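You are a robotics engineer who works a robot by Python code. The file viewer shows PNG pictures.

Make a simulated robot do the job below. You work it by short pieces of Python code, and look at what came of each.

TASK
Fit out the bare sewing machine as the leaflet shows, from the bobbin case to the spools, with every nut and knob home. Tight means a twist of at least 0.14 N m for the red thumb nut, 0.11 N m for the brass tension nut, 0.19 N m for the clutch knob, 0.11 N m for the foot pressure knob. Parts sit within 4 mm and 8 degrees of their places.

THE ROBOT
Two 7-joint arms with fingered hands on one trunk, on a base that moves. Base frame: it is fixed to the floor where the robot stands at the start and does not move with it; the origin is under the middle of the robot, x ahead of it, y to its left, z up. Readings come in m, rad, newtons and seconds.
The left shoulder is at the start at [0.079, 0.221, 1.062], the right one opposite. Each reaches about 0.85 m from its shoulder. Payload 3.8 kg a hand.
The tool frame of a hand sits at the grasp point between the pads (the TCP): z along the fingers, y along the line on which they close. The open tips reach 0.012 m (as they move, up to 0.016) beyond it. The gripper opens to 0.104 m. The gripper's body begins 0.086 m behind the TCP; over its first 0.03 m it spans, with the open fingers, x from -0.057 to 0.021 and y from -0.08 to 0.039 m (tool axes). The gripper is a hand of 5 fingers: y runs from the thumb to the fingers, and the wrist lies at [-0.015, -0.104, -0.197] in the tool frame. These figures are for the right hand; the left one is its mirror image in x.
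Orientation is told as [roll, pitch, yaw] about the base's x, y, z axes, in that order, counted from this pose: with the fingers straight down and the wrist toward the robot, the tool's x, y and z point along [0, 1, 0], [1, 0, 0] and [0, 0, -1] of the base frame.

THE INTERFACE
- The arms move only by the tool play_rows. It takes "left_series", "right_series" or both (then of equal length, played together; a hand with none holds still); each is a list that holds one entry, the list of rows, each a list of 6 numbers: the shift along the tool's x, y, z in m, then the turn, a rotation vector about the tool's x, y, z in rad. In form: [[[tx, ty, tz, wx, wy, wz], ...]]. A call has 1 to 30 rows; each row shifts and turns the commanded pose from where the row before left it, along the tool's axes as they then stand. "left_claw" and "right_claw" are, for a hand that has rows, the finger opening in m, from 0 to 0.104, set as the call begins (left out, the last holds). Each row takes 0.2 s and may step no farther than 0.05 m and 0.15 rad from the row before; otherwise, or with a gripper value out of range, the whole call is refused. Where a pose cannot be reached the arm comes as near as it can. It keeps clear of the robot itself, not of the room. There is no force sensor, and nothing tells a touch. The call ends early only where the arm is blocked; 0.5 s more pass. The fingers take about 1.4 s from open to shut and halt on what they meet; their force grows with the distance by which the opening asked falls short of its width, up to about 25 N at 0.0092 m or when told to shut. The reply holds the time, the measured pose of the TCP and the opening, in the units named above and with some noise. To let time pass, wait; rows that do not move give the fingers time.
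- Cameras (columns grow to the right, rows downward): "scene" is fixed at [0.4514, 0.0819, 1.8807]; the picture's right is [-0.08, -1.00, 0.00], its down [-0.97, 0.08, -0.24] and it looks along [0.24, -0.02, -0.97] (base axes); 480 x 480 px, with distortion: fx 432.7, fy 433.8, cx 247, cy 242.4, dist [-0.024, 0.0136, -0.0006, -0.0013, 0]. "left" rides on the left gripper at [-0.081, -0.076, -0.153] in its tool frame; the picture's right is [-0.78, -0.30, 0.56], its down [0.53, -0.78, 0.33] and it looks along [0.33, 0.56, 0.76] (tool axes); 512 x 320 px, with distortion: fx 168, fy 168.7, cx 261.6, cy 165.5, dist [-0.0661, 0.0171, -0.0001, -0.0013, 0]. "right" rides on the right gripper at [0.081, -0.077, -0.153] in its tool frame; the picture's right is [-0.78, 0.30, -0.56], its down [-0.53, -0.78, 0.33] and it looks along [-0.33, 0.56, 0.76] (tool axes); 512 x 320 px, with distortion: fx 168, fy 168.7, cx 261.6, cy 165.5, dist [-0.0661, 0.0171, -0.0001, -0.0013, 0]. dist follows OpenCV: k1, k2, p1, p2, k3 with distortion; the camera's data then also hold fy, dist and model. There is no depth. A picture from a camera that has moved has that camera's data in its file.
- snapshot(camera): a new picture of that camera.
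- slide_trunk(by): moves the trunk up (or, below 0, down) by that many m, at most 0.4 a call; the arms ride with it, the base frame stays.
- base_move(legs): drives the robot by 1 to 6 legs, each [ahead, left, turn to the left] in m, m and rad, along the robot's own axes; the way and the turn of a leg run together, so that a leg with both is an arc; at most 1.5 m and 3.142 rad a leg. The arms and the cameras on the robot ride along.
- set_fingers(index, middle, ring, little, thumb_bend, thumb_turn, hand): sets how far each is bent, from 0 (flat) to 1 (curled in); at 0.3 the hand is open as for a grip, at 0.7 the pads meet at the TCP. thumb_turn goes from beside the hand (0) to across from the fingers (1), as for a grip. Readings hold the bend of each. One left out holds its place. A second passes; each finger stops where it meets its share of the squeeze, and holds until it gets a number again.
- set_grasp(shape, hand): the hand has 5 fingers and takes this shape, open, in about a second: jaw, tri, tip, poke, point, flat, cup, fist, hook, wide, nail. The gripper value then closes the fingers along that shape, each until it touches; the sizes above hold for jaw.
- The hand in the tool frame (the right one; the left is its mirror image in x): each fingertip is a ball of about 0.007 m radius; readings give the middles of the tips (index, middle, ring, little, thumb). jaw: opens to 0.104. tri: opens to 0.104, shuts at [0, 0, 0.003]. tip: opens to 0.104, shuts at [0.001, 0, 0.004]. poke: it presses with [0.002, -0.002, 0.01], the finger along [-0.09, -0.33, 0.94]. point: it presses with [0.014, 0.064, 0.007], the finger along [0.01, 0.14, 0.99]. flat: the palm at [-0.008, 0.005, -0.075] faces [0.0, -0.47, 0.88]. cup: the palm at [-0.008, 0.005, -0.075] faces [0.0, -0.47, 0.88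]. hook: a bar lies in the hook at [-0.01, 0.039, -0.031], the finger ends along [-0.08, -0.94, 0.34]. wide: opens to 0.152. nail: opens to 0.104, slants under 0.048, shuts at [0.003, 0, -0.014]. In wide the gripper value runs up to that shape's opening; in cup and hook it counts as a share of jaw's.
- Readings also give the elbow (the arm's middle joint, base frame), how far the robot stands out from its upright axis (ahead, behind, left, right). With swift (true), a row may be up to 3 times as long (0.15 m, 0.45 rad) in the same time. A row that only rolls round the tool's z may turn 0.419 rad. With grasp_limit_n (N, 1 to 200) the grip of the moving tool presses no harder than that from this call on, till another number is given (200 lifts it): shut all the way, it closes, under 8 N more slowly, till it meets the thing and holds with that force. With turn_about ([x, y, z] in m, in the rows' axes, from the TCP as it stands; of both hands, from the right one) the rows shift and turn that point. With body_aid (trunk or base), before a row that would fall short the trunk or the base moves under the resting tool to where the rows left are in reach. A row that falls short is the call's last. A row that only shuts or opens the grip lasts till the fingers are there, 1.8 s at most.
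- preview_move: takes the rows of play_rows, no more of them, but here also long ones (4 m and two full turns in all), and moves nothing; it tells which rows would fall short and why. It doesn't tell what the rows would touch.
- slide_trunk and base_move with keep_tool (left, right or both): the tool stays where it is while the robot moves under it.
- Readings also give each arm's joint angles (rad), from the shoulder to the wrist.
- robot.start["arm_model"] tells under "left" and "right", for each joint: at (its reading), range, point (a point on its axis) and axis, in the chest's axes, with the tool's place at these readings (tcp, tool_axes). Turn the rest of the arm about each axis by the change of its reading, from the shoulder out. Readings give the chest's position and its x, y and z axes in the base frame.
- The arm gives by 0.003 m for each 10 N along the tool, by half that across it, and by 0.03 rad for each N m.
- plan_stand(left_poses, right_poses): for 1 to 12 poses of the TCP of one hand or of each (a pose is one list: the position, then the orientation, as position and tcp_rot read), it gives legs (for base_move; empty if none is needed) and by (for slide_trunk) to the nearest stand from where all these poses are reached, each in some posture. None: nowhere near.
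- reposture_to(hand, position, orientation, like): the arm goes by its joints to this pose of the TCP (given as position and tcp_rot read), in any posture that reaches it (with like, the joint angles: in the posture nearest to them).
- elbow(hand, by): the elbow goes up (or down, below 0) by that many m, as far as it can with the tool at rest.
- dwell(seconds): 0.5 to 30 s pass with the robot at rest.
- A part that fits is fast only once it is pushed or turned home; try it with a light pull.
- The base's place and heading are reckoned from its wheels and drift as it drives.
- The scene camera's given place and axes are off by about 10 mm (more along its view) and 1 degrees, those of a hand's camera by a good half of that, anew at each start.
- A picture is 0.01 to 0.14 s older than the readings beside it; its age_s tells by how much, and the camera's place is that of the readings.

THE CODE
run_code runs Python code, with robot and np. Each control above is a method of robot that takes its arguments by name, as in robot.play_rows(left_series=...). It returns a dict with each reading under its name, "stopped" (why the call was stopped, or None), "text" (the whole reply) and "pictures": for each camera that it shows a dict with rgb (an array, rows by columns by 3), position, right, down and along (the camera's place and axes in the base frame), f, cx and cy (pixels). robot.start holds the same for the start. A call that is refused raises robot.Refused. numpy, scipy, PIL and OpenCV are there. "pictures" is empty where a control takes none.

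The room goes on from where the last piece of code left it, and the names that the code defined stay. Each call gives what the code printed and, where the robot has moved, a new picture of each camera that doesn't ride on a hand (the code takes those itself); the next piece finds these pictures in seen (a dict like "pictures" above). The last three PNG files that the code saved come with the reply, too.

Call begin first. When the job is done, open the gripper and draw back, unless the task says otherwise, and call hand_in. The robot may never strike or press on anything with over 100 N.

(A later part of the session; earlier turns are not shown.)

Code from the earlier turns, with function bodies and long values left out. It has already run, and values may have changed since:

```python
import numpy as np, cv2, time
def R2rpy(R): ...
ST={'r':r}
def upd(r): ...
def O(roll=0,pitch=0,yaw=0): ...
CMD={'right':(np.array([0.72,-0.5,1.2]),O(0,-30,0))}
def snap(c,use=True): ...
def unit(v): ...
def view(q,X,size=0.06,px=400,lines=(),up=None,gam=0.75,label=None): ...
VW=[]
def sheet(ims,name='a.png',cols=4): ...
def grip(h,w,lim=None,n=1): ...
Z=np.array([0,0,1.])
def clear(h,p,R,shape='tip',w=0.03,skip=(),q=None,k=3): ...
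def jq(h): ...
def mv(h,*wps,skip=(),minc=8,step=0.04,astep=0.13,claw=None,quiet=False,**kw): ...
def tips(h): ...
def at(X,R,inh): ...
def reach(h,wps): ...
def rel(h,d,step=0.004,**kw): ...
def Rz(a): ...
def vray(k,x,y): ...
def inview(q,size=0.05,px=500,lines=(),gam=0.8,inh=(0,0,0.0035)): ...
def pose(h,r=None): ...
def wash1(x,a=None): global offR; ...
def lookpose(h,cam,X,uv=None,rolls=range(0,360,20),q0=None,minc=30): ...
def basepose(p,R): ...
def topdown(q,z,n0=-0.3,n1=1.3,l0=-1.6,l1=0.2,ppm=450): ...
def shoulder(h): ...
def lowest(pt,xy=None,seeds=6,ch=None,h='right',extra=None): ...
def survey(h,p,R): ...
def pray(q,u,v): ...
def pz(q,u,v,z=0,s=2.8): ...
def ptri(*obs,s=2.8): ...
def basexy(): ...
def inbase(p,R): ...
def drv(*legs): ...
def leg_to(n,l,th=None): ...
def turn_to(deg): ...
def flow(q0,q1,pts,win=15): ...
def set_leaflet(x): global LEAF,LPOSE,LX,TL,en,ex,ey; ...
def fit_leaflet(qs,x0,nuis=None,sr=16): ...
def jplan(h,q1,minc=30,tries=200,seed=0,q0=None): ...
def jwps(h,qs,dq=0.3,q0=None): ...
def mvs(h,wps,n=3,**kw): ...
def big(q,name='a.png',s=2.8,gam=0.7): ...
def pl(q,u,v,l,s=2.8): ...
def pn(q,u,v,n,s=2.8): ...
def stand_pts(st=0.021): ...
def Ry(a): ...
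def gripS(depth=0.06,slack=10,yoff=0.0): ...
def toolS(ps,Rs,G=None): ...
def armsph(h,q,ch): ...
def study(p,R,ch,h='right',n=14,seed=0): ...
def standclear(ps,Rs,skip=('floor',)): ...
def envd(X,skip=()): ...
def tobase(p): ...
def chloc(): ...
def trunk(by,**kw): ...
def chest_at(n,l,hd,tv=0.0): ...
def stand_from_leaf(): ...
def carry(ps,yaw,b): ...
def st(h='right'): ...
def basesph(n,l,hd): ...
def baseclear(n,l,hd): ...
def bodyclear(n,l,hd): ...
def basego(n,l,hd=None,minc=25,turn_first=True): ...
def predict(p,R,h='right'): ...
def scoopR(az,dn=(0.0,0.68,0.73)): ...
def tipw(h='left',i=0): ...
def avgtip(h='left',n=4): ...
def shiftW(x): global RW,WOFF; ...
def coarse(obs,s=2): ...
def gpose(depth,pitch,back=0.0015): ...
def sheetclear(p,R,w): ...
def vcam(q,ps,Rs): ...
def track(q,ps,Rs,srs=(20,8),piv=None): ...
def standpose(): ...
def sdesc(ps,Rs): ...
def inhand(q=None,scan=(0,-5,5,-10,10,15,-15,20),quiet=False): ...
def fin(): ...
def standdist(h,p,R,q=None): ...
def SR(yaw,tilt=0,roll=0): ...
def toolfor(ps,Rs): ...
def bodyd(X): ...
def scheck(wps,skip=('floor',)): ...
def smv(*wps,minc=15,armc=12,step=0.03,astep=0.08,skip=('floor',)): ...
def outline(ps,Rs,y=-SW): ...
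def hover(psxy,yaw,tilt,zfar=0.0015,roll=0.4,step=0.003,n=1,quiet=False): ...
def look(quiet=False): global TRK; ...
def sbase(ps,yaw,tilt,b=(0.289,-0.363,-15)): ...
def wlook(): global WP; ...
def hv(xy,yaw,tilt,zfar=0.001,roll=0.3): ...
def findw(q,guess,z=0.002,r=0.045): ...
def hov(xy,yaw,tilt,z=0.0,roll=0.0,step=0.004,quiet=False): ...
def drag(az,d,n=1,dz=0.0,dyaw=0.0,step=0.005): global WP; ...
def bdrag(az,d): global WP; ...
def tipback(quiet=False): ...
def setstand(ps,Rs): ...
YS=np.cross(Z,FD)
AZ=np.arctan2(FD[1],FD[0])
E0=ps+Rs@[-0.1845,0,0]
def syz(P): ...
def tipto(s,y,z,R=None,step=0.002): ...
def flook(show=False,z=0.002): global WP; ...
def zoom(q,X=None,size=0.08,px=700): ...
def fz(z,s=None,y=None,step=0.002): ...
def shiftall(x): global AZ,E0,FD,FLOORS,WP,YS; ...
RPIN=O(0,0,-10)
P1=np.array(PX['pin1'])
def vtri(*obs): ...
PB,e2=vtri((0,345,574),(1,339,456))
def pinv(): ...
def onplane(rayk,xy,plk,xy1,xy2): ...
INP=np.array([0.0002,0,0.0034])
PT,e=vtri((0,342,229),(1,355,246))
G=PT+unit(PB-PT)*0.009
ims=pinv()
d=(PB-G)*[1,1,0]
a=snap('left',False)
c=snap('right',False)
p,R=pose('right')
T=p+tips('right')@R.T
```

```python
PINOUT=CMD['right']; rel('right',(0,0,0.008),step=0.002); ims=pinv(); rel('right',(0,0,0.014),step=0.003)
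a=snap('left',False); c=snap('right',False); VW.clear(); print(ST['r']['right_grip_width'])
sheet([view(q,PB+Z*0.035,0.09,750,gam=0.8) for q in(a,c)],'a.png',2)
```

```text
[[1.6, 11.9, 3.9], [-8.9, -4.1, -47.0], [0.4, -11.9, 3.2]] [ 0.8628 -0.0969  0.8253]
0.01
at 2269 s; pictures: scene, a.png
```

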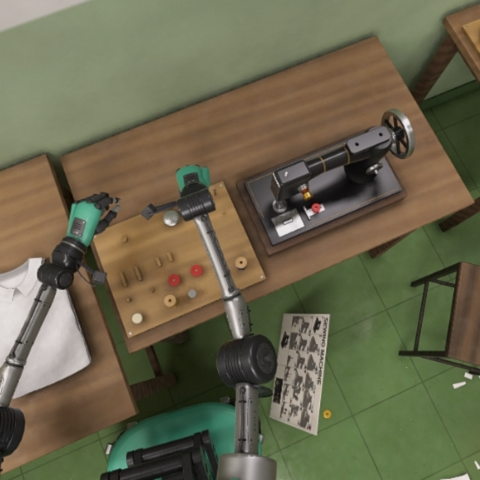

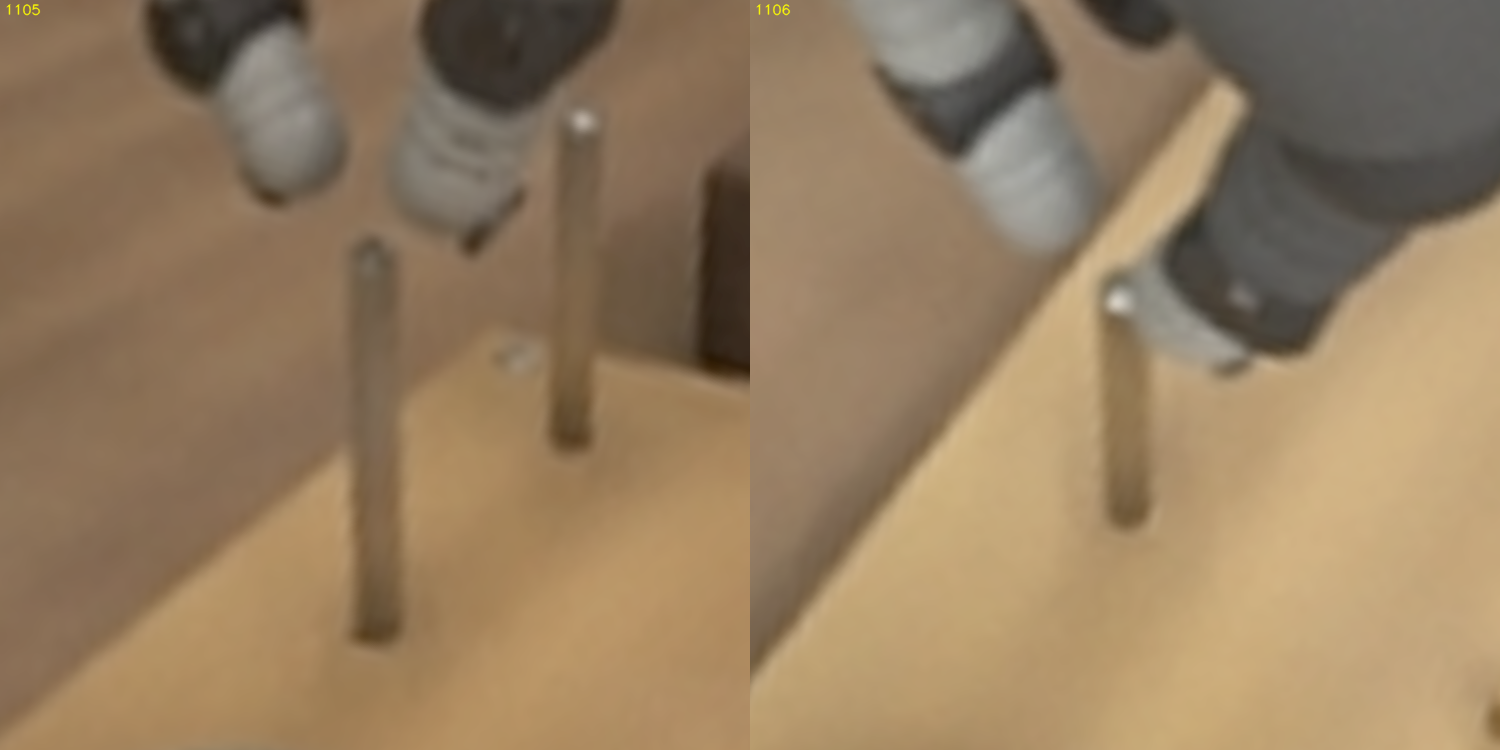

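```python
PT,e=vtri((0,374,258),(1,370,300)); print(PT,e,PT-PB); G=PT+unit(PB-PT)*0.009
grip('right',0.016); rel('right',(at(G,RPIN,INP)-c['vp'])*[1,1,0],step=0.002); c=snap('right',False); rel('right',(at(G,RPIN,INP)-c['vp']),step=0.003)
a=snap('left',False); c=snap('right',False); VW.clear(); p,R=c['vp'],c['vR']; T=p+tips('right')@R.T; print(tips('right')[[0,4]]*1e3,R.T@(G-p)*1e3)
sheet([view(q,G,0.05,700,[PT,T[0],T[4],(T[0]+T[4])/2],gam=0.8) for q in(a,c)],'a.png',2)
```

```text
[ 0.8614 -0.0946  0.824 ] [0.28, 0.28] [ 0.0009 -0.0009  0.0496]
[[ -0.4  13.4   3.1]
 [ -0.4 -14.8   2.8]] [0.3979 0.3086 3.5387]
at 2274 s; pictures: scene, a.png
```

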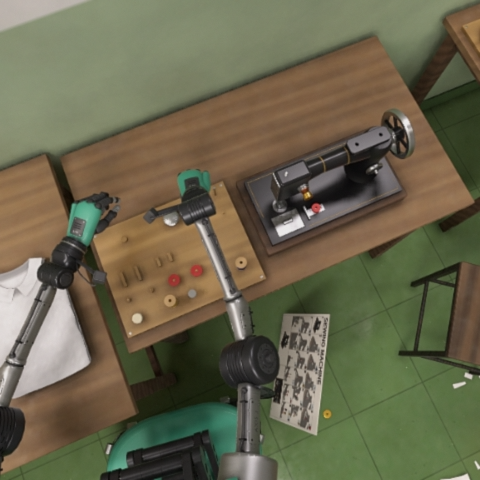

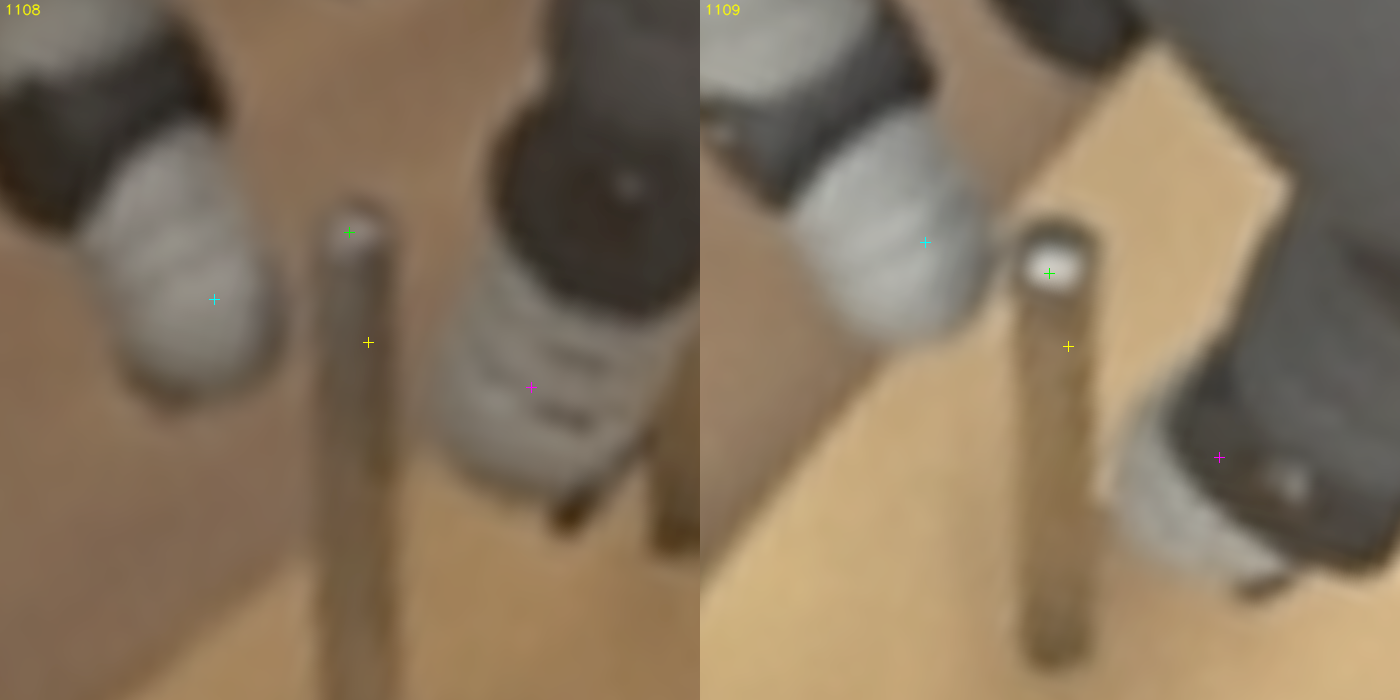

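```python
grip('right',0.0,lim=200,n=1); print(ST['r']['right_grip_width']); upd(robot.dwell(seconds=1)); print(ST['r']['right_grip_width'])
ims=pinv(); PINOUT=CMD['right']; rel('right',(0,0,0.006),step=0.002); ims+=pinv(); sheet(ims,'a.png',2)
```

```text
0.0001
0.0001
[[5.2, -11.3, -3.3], [-9.0, -3.1, -55.7], [-6.1, 4.4, -2.0]] [ 0.8599 -0.0939  0.8176]
[[5.2, -11.3, -3.3], [-8.6, -2.0, -57.7], [-5.9, 4.7, -2.1]] [ 0.8599 -0.0945  0.8242]
at 2277 s; pictures: scene, a.png
```

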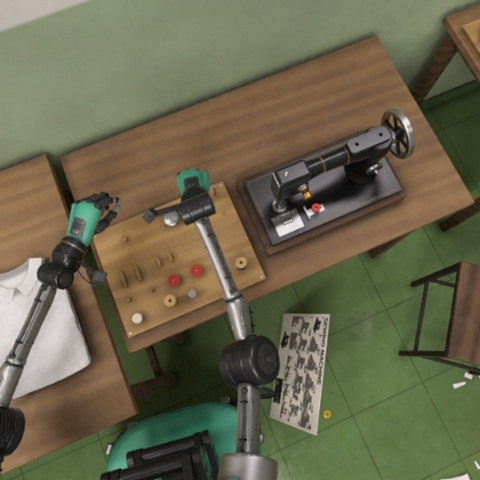

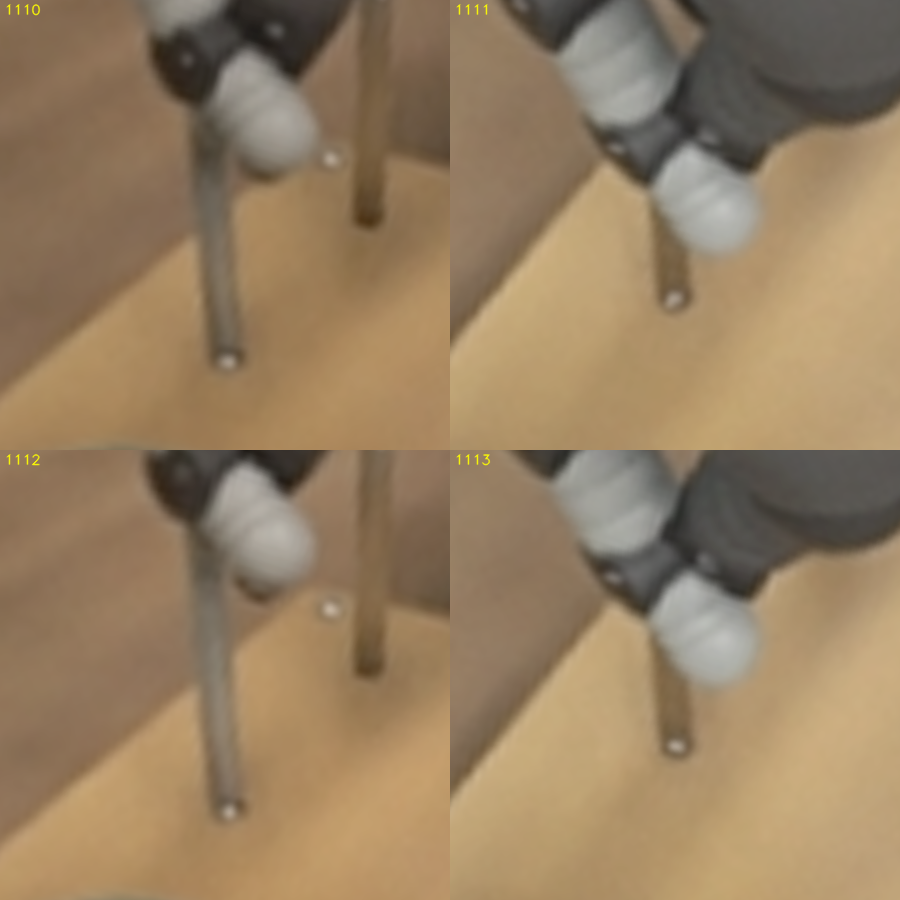

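```python
rel('right',(0,0,0.028),step=0.003); grip('right',0.016); print(tips('right')[[0,4]]*1e3)
a=snap('left',False); c=snap('right',False); VW.clear()
sheet([view(q,P1-Z*0.015,0.08,700,[PT,PB],gam=0.8) for q in(a,c)],'a.png',2)
```

```text
[[ -0.8  14.4   4.4]
 [  0.2 -16.    3.6]]
at 2281 s; pictures: scene, a.png
```

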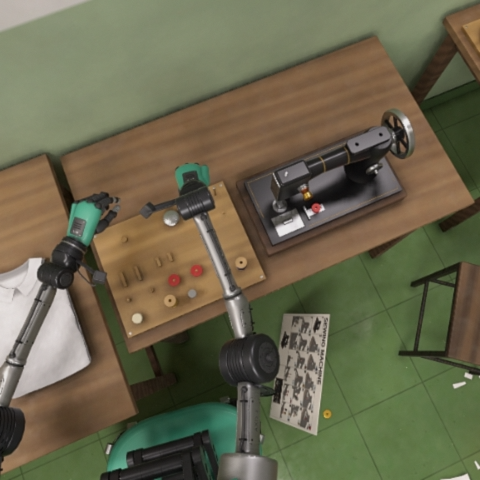

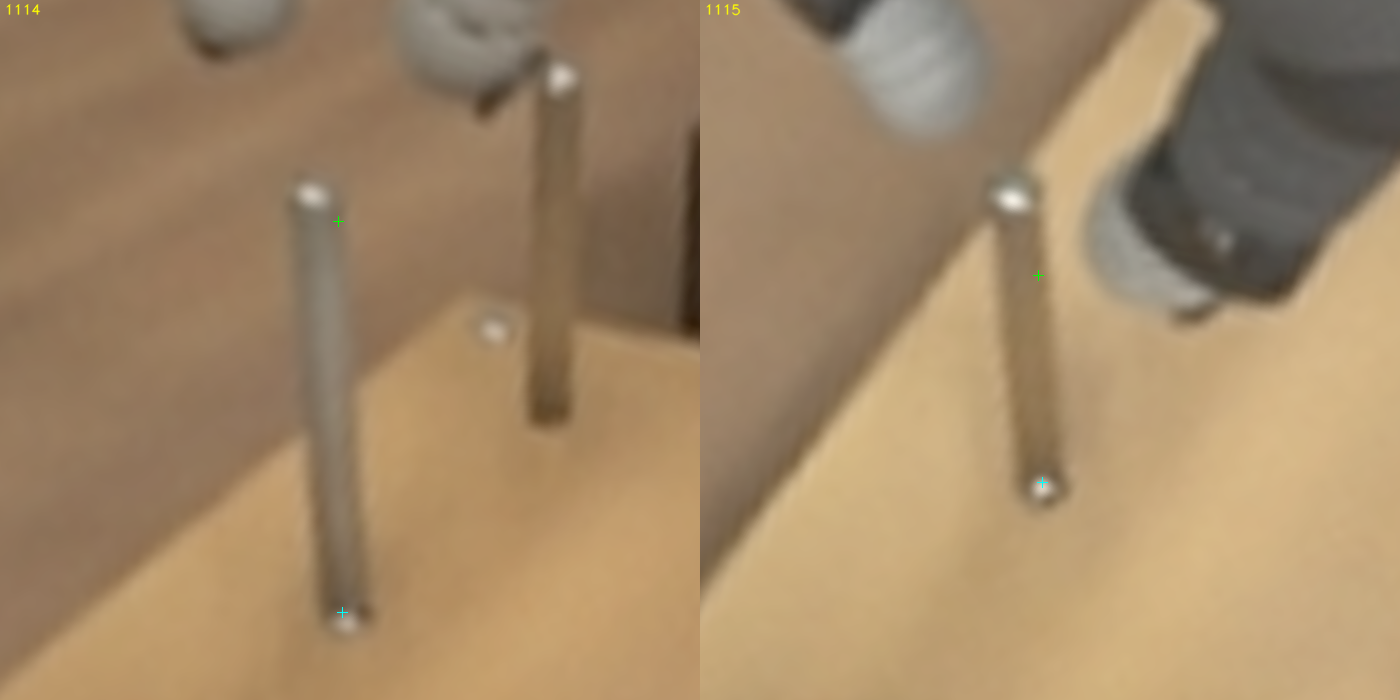

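```python
PT,e=vtri((0,313,198),(1,312,202)); d=PT-PB; print(PT,e,d); G=PT+unit(PB-PT)*0.009
yw=np.degrees(np.arctan2(d[1],d[0])); RPIN=O(0,0,yw); print(yw)
mv('right',(at(G+Z*0.022,RPIN,INP),RPIN),skip=('pin1',),quiet=True,step=0.005,astep=0.06); c=snap('right',False)
rel('right',(at(G,RPIN,INP)-c['vp'])*[1,1,0],step=0.002); c=snap('right',False); rel('right',(at(G,RPIN,INP)-c['vp']),step=0.003)
rel('right',(PB-G)*[1,1,0]*1.0-unit(d*[1,1,0])*0.003,step=0.001); ims=pinv(); rel('right',unit(d*[1,1,0])*0.003,step=0.001)
a=snap('left',False); c=snap('right',False); VW.clear(); p,R=c['vp'],c['vR']; T=p+tips('right')@R.T; G=PB+Z*0.0405; print(tips('right')[[0,4]]*1e3,R.T@(G-p)*1e3)
sheet([view(q,G,0.05,700,[PB+Z*0.0495,T[0],T[4],(T[0]+T[4])/2],gam=0.8) for q in(a,c)],'a.png',2)
```

```text
[ 0.8687 -0.1017  0.8231] [0.4, 0.4] [ 0.0082 -0.008   0.0488]
-44.44065619929252
[[-0.8, 14.4, 4.4], [-8.8, -4.3, -46.9], [0.2, -16.0, 3.6]] [ 0.8577 -0.0913  0.8197]
[[ -0.8  14.4   4.4]
 [  0.2 -16.    3.6]] [0.3735 0.2855 3.2694]
at 2290 s; pictures: scene, a.png
```

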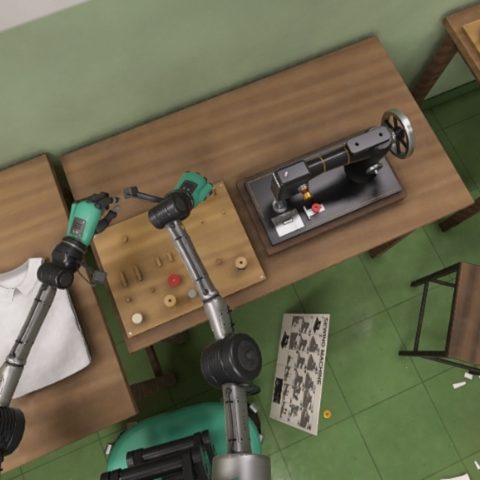

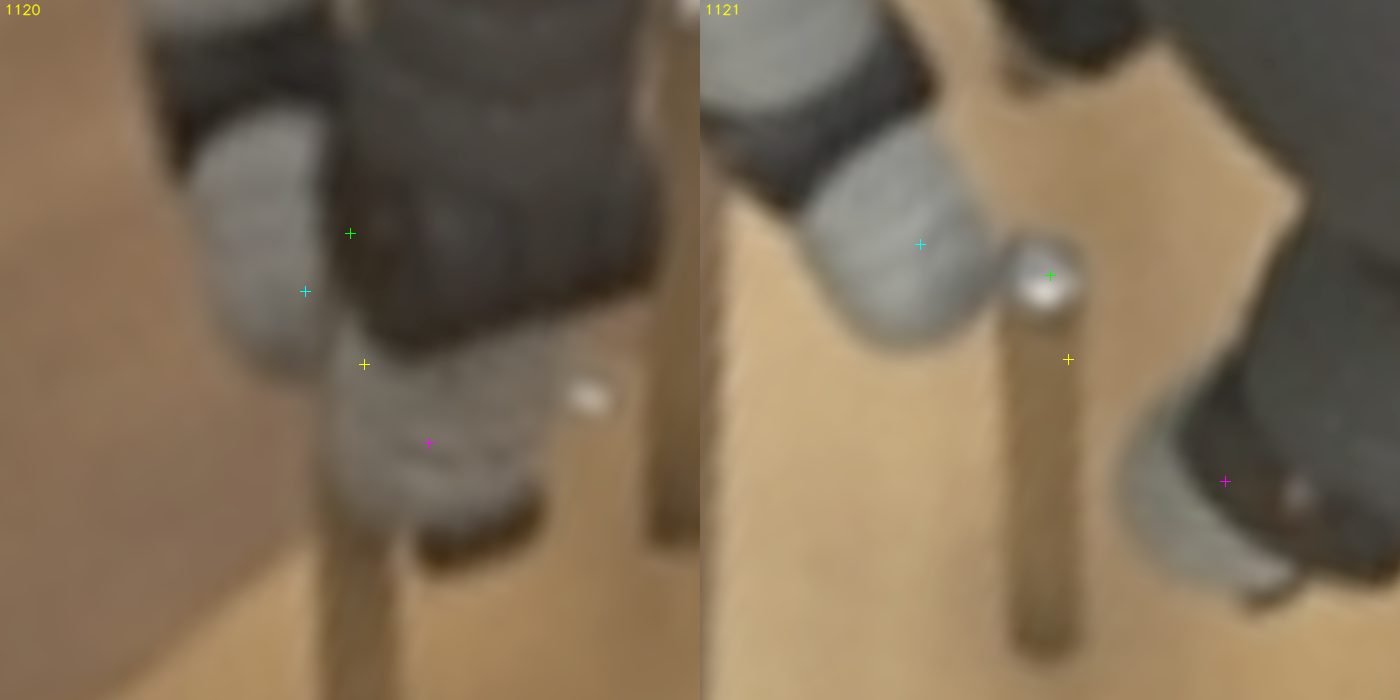

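```python
rel('right',R[:,0]*0.0007,step=0.001); grip('right',0.0,lim=5,n=1); print(ST['r']['right_grip_width']); upd(robot.dwell(seconds=1.5)); print(ST['r']['right_grip_width'])
ims=pinv(); PINOUT=CMD['right']; rel('right',(0,0,0.006),step=0.002); ims+=pinv(); sheet(ims,'a.png',2)
```

```text
0.0001
0.0003
[[1.3, 2.9, 4.5], [-8.9, -3.3, -53.6], [-0.4, -12.8, 2.4]] [ 0.8603 -0.0937  0.8179]
[[1.3, 2.9, 4.5], [-8.9, -3.3, -53.6], [-0.4, -12.8, 2.4]] [ 0.8615 -0.0941  0.8242]
at 2295 s; pictures: scene, a.png
```

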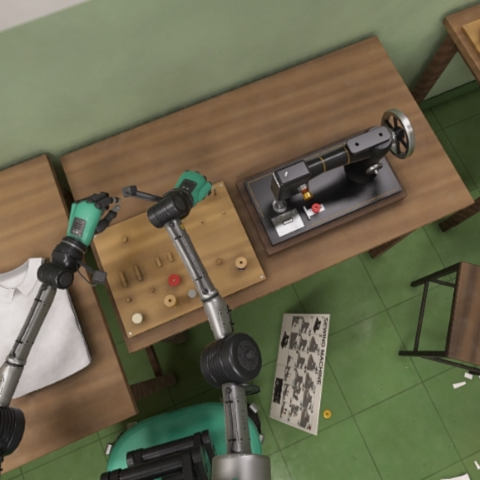

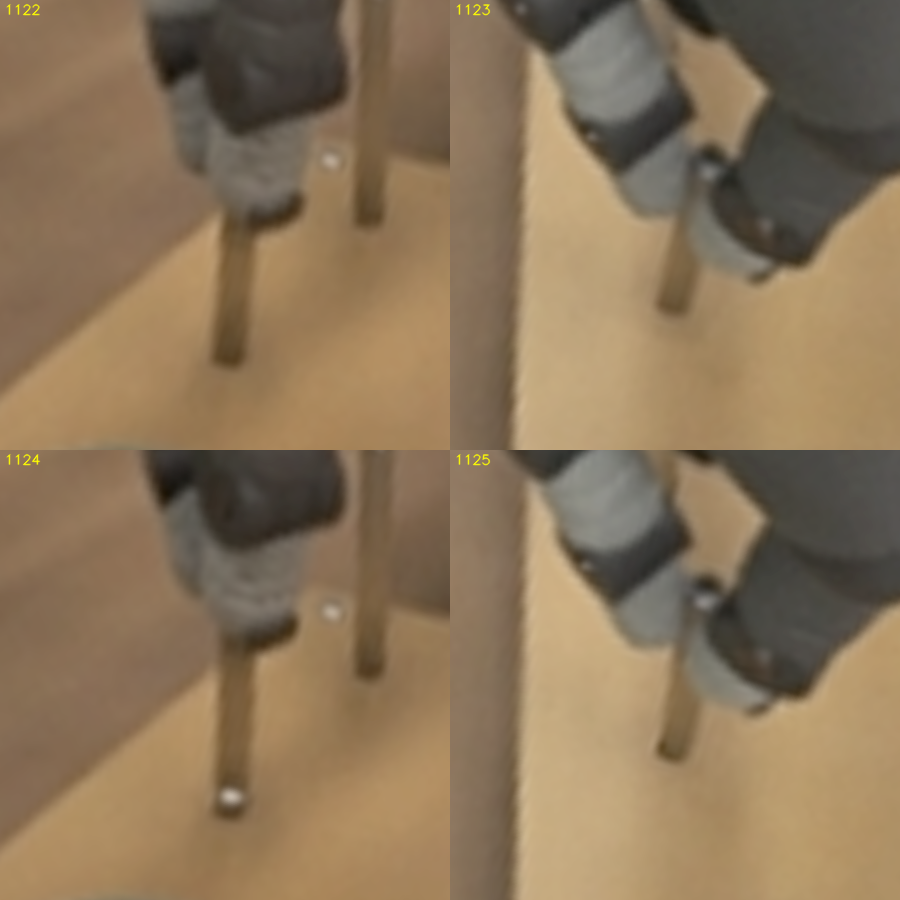

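```python
rel('right',(0,0,0.02),step=0.002); a=snap('left',False); c=snap('right',False); VW.clear(); print((tips('right')[[0,4]]*1e3).round(1).tolist())
sheet([view(q,PB+Z*0.035,0.09,750,[PB],gam=0.8) for q in(a,c)],'a.png',2)
```

```text
[[1.3, 2.9, 4.5], [-0.4, -12.8, 2.4]]
at 2297 s; pictures: scene, a.png
```

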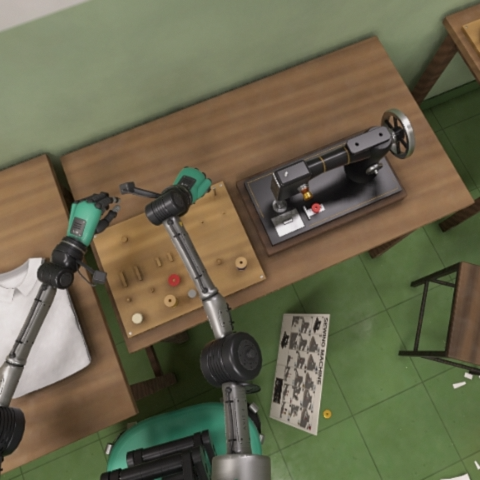

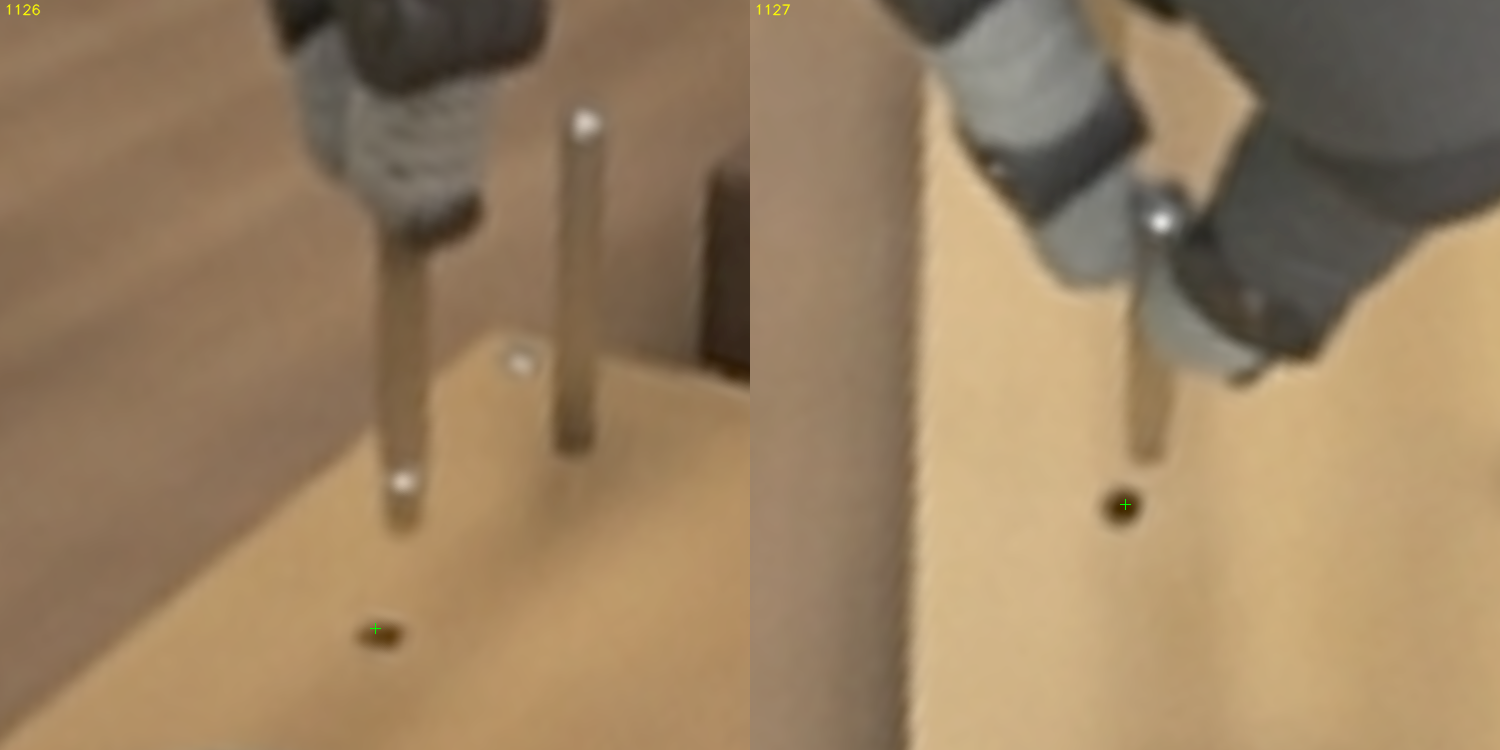

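```python
HOLE_B,e=vtri((0,381,635),(1,373,507)); B,e2=vtri((0,402,522),(1,397,450)); p,R=c['vp'],c['vR']; PINB=R.T@(B-p); print(HOLE_B,e,B,e2,PINB*1e3)
o,d=vray(1,410,222); print(R.T@(o+d*np.linalg.norm(p+R@[0,-0.005,-0.006]-o)-p)*1e3)
BPIN=basexy()
mv('right',(CMD['right'][0]+[0,0,0.07],RPIN),((0.72,-0.08,1.0),O(0,0,-30)),skip=('pin1',),quiet=True,step=0.02,astep=0.06)
mv('left',((0.74,0.33,1.06),O(0,-45,-35)),quiet=True); st('left')
basego(-0.25,0.30,0,turn_first=False); c=snap('right',False); sheet([inview(c,0.09,600,[c['vp']+c['vR']@PINB],inh=(0,0,0.025))],'a.png',1); print((tips('right')[[0,4]]*1e3).round(1).tolist())
```

```text
[ 0.8604 -0.0943  0.773 ] [0.45, 0.45] [ 0.8573 -0.094   0.7899] [0.4, 0.4] [-2.4726 -2.1215 54.3625]
[ 1.4647 -6.403  -4.5598]
Traceback (most recent call last):
  File "code465", line 5, in <module>
    mv('left',((0.74,0.33,1.06),O(0,-45,-35)),quiet=True); st('left')
    ~~^^^^^^^^^^^^^^^^^^^^^^^^^^^^^^^^^^^^^^^^^^^^^^^^^^^
  File "code37", line 23, in mv
    if c[0]<minc or ch[0]<10: raise RuntimeError('clearance %s %s'%(c,ch))
                              ^^^^^^^^^^^^^^^^^^^^^^^^^^^^^^^^^^^^^^^^^^^^
RuntimeError: clearance (-2.1, 'side', 'arm') (200.8, 'cam', 'cam')
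at 2300 s; pictures: scene
```

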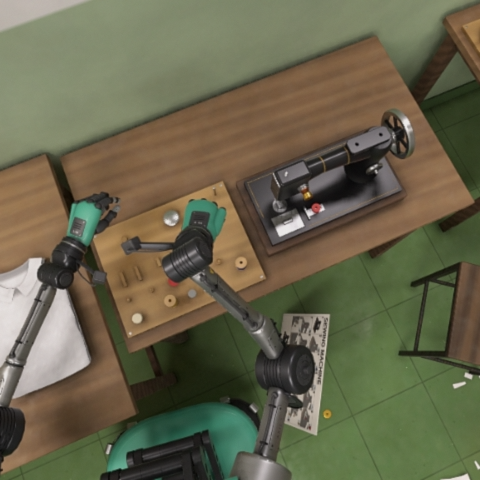

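```python
upd(robot.elbow(hand='left',by=0.04)); mv('left',(CMD['left'][0]+[-0.02,0.04,0.13],CMD['left'][1]),quiet=True); st('left')
basego(-0.25,0.30,0,turn_first=False); c=snap('right',False); sheet([inview(c,0.09,600,[c['vp']+c['vR']@PINB],inh=(0,0,0.025))],'a.png',1); print((tips('right')[[0,4]]*1e3).round(1).tolist())
```

```text
[0.881 0.123 0.99 ] [-15.5 -42.8 -34.2] [ 1.41  0.3  -0.94  1.23  0.91 -0.46  0.3 ] elb [0.53 0.52 0.97] [(76, 'side', 'arm'), (189, 'wpeg', 'thumb')] 1.0752
base clr (59, 'sheet')
None [-0.246  0.307 -0.157]
None [-0.248  0.307 -0.001]
[[1.5, 3.8, 3.9], [0.4, -12.2, 3.3]]
at 2308 s; pictures: scene, a.png
```

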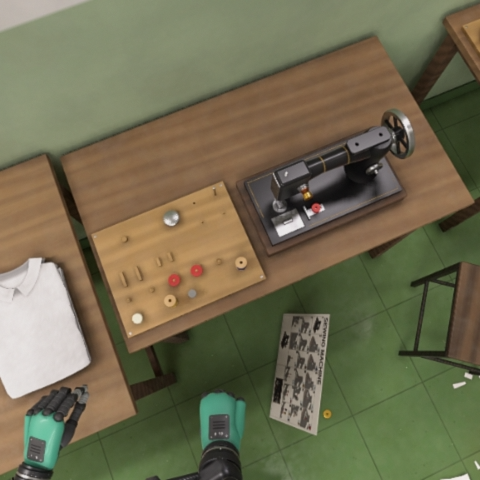

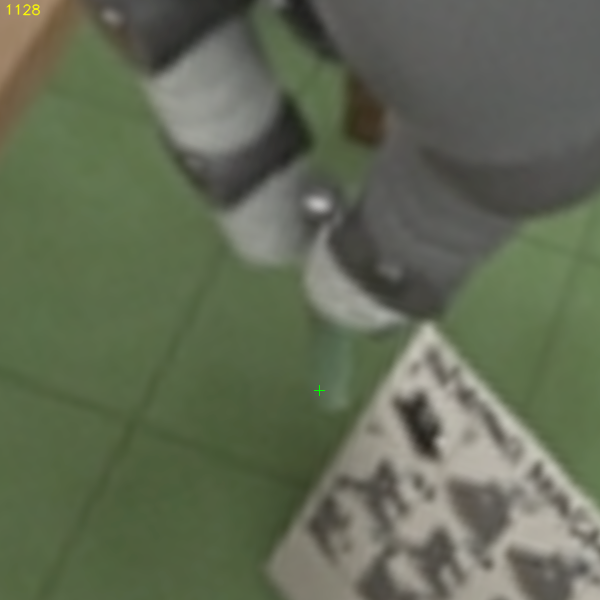

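```python
BF=E0+YS*0.17-np.array([0.275,-0.285,0]); print(BF)
basego(-0.27,BF[1],0)
qs=jplan('left',np.array([-0.2,0.5,0.0,1.2,0.75,-0.3,0.3]),minc=40); mvs('left',jwps('left',qs,dq=0.15),minc=30,quiet=True); st('left')
RFL=scoopR(AZ,(0.05,0.33,0.94)); print(np.degrees(R2rpy(RFL)))
mv('right',(inbase((0.55,-0.28,0.8),O(0,0,-40))),(inbase((0.42,-0.36,0.6),O(0,10,-85))),step=0.025,astep=0.07,quiet=True); st()
trunk(-0.155); st()
mv('right',(inbase((0.27,-0.40,0.27),RFL)),step=0.02,astep=0.06,quiet=True); st()
basego(BF[0],BF[1],0,minc=20); c=snap('right',False); big(c); print((tips('right')[[0,4]]*1e3).round(1).tolist())
```

```text
[-0.1613  0.0563  0.    ]
base clr (142, 'side:left')
None [-0.271  0.056 -0.002]
OFF [ 0.0018  0.0038 -0.    ] [-0.0049 -0.0043 -0.0018]
time_s: 2312.2
left_position: [0.4185, 0.1688, 0.7605]
left_tcp_rot: [-0.482, -0.444, 0.022]
left_grip_width: 0.0046
left_shape: tip
left_bend: [0.68, 0.93, 0.95, 0.96, 0.69, 1.0]
left_fingertips: [[-0.0012, 0.0092, 0.004], [0.0084, -0.0038, -0.047], [0.0259, -0.0073, -0.0551], [0.0358, -0.0081, -0.
OFF [-0.0002  0.0028  0.0029] [-0.0028 -0.0001  0.0017]
time_s: 2316.9
left_position: [0.1334, 0.3408, 0.4439]
left_tcp_rot: [-0.479, 0.059, 0.537]
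left_grip_width: 0.0046
left_shape: tip
left_bend: [0.68, 0.93, 0.95, 0.96, 0.69, 1.0]
left_fingertips: [[-0.0012, 0.0092, 0.004], [0.0084, -0.0038, -0.047], [0.0259, -0.0073, -0.0551], [0.0358, -0.0081, -0.0
[0.032 0.473 0.377] [-12.9   9.7  31.2] [-0.17  0.69 -0.26  1.2   0.49 -0.2   0.85] elb [-0.26  0.46  0.84] [(362, 'floor', 'mid'), (387, 'side', 'cam')] 1.0741
[  -3.0448   19.319  -121.6658]
[ 0.147 -0.303  0.601] [ -0.1   9.7 -85. ] [ 0.16  0.69 -0.26  1.89  0.17 -1.72  1.84] elb [-0.18 -0.35  0.83] [(310, 'table', 'cam'), (320, 'stool', 'mid')] 1.0753
trunk (np.float64(0.1206), np.float64(0.89), np.float64(30.83)) [0.0, 0.456] stands [0.447, 0.33, 0.506, 0.415]
[ 0.148 -0.304  0.45 ] [ -0.1   9.8 -84.9] [ 0.15  0.28  0.12  2.23 -0.17 -1.81  1.43] elb [-0.2  -0.25  0.6 ] [(194, 'sheet', 'thumb'), (236, 'gus1', 'thumb')] 0.89
[-0.002 -0.343  0.269] [  -3.3   19.5 -122. ] [-0.16  0.24  0.27  1.83  0.1  -1.36  1.98] elb [-0.28 -0.24  0.64] [(171, 'sheet', 'thumb'), (227, 'gus1', 'thumb')] 0.8898
base clr (61, 'sheet')
None [-0.16   0.055 -0.003]
[[1.5, 3.8, 3.9], [0.4, -12.2, 3.3]]
at 2331 s; pictures: scene, a.png
```

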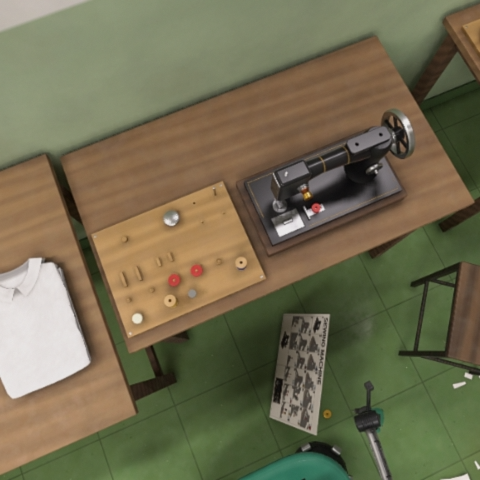

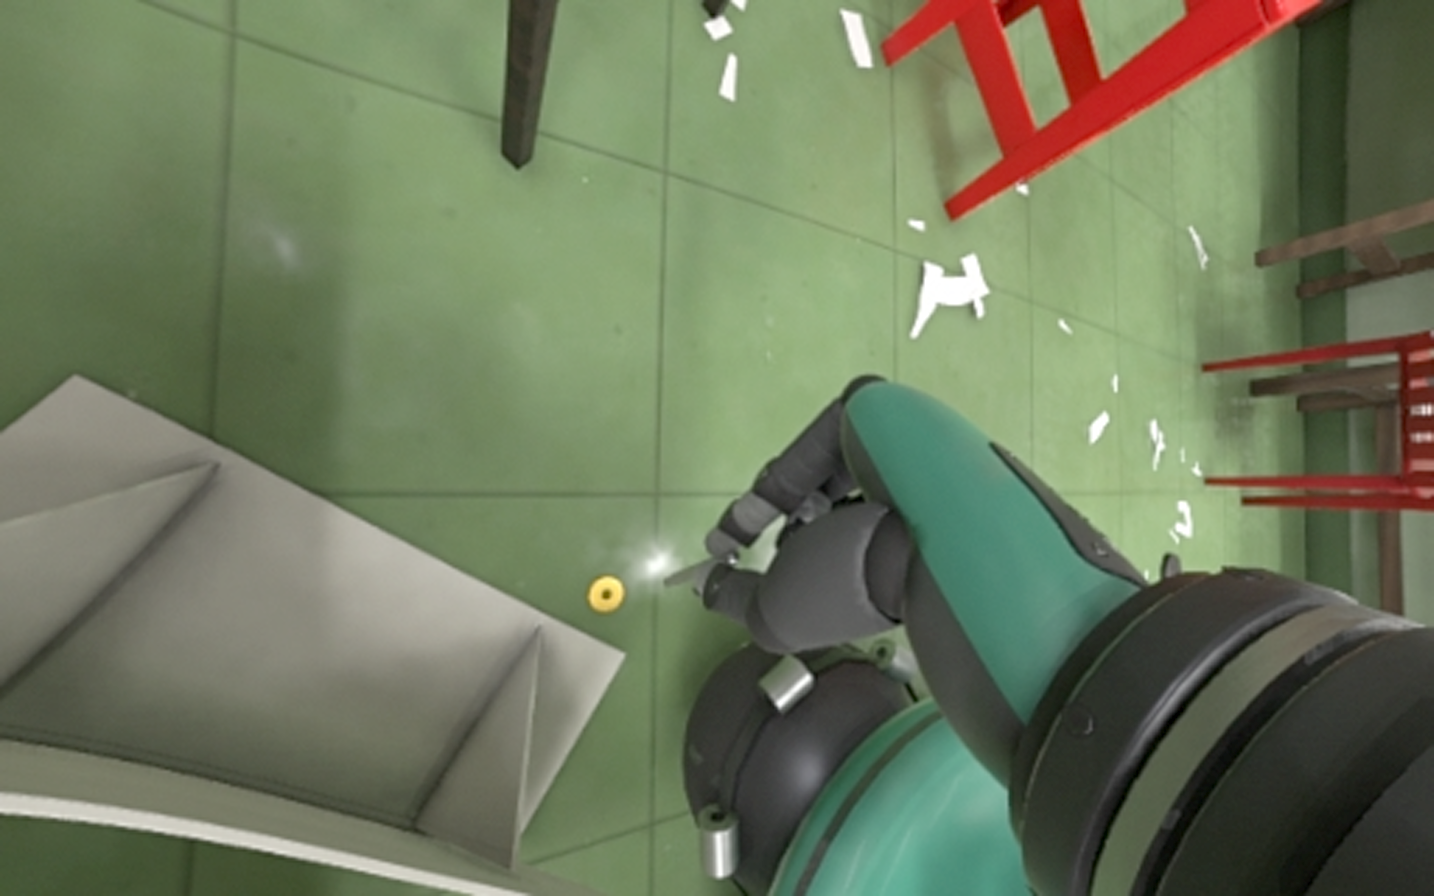

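```python
E1=pz(c,626,654,0.002); E2=pz(c,77,374,0.002); YS=unit((E1-E2)*[1,1,0]); FD=np.cross(YS,Z); AZ=np.arctan2(FD[1],FD[0]); E0=(E1+E2)/2*[1,1,0]; print(np.degrees(AZ),np.linalg.norm(E1-E2),tobase(E0+YS*0.17))
FLOORS=(E0+FD*0.186,Rz(AZ)); setstand(*FLOORS); WP=findw(c,pz(c,605,594,0.002))[0]; print(syz(WP))
RFL=scoopR(AZ,(0.0,0.5,0.866)); s0,y0,_=syz(WP)
def pinpose(s,y,z,R=None): R=CMD['right'][1] if R is None else R; return at(E0+FD*s+YS*y+Z*z,R,PINB),R
for s,z in[(s0-0.024,0.002),(-0.035,0.002),(-0.035,0.0),(0.005,0.008)]: g=pinpose(s,y0,z,RFL); print(reach('right',[pinpose(s,y0,0.05,RFL),g]),clear('right',*g,'tip',0.003,('floor',),k=2))
mv('right',pinpose(s0-0.05,y0,0.08,RFL),pinpose(s0-0.028,y0,0.012,RFL),step=0.015,astep=0.05,quiet=True); st()
def pv(size=0.07,px=750,z=0.002):
    q=snap('right',False); tip=q['vp']+q['vR']@PINB; f=findw(q,WP,z); print('tip',(syz(tip)*1e3).round(1),'washer',None if f is None else ((syz(f[0])[:2]*1e3).round(1),round(f[1]*1e3,1)),(tips('right')[[0,4]]*1e3).round(1).tolist(),'q4 %.2f'%jq('right')[3])
    return q,view(q,tip+FD*0.012,size,px,[tip],up=-YS,gam=0.8)
VW.clear(); c,im=pv(); sheet([im],'a.png',1)
```

```text
57.02984262516516 0.4209641047389513 [ 0.2675 -0.2803  0.    ]
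[-0.0387  0.1619  0.002 ]
True [(85.3, 'plate', 'thumb'), (86.1, 'sheet', 'wrist')]
True [(58.6, 'sheet', 'wrist'), (62.8, 'plate', 'thumb')]
True [(58.4, 'sheet', 'wrist'), (61.5, 'plate', 'thumb')]
True [(20.4, 'sheet', 'wrist'), (39.2, 'gus1', 'thumb')]
[ 0.063 -0.312  0.057] [  -0.1   29.9 -123.4] [ 0.29  0.21  0.12  0.62  0.27 -0.48  1.83] elb [-0.05 -0.23  0.59] [(42, 'floor', 'index'), (90, 'sheet', 'wrist')] 0.8894
tip [-67.  162.   11.3] washer (array([-39.3, 161.5]), 16.6) [[1.4, 6.3, 5.2], [-0.3, -9.0, 2.3]] q4 0.62
at 2335 s; pictures: scene, a.png
```

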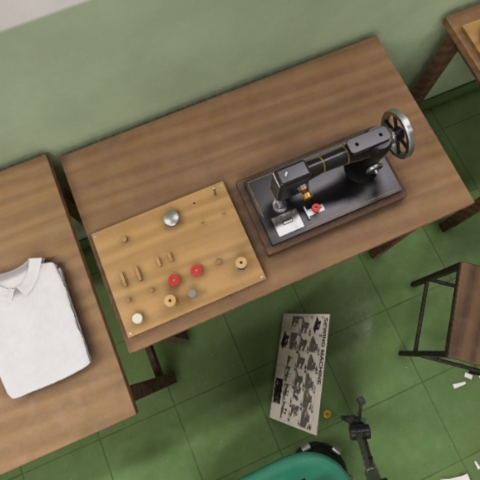

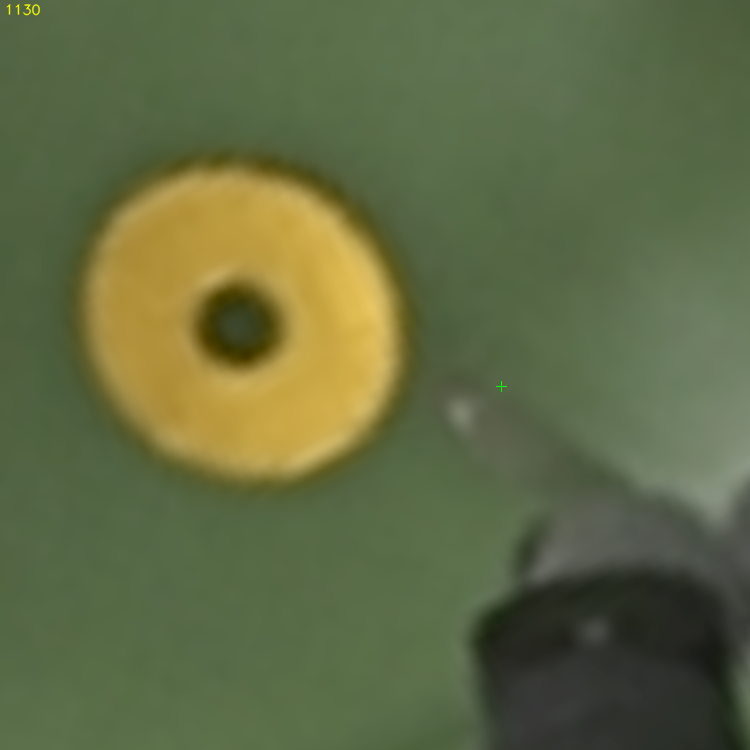

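```python
import time,inspect
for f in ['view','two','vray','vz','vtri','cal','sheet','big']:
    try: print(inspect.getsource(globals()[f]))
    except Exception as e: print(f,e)
q,im=pv(0.09,900)
from PIL import Image
print(type(im))
(im if hasattr(im,'save') else Image.fromarray(im)).save('a.png')
Image.fromarray(q['rgb']).resize((1536,960),Image.BICUBIC).save('b.png')
```

```text
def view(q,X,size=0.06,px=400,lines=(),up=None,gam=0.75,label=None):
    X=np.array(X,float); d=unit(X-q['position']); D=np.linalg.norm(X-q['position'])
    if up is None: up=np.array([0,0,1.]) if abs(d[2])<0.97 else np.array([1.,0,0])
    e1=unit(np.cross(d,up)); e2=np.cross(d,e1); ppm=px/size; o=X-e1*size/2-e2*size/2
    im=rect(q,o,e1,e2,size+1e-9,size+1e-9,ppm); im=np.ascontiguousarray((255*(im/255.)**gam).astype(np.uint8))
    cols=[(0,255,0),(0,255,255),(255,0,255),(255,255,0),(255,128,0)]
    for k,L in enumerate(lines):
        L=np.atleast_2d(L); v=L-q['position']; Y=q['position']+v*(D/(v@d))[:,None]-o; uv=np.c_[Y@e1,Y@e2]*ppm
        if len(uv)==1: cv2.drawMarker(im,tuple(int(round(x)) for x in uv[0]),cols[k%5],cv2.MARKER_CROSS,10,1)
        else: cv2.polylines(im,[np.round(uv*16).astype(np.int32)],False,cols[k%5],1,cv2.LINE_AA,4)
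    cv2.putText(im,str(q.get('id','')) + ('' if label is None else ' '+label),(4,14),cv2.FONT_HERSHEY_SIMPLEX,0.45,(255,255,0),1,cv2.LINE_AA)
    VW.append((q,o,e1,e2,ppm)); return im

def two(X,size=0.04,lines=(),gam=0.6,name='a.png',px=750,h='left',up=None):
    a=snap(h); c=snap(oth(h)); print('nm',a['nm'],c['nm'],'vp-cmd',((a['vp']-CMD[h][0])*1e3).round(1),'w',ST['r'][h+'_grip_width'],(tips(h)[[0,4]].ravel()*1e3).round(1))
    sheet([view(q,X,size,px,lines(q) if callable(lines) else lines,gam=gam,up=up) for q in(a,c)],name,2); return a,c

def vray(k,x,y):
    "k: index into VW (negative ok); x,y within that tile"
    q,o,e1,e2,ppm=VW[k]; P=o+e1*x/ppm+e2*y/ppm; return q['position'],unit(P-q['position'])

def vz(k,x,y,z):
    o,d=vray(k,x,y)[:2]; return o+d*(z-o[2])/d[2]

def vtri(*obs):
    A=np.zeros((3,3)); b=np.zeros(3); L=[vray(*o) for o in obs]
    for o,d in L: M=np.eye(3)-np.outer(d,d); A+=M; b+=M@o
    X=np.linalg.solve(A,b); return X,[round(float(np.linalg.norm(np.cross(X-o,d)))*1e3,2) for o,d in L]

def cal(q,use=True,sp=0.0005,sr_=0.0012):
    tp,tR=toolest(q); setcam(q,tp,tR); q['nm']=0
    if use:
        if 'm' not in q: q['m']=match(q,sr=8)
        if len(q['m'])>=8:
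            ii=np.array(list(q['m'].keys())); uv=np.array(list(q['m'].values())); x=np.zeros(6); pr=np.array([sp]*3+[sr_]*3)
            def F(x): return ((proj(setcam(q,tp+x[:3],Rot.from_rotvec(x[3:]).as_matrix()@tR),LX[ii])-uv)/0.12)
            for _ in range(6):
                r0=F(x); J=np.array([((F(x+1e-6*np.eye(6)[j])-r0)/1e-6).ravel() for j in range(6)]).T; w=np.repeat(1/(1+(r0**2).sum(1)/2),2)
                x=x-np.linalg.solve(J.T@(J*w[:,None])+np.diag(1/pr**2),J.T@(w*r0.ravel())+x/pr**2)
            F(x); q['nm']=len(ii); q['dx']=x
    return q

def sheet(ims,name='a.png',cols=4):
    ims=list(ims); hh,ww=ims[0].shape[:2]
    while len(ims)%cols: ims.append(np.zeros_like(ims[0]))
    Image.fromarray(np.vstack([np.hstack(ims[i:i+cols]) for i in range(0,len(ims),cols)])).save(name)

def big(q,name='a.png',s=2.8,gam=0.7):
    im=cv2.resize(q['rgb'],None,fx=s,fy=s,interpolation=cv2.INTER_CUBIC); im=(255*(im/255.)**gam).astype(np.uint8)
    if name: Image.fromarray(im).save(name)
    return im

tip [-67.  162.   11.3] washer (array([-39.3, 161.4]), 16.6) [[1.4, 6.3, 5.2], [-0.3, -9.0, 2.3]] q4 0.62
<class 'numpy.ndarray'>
at 2335 s; pictures: a.png, b.png
```

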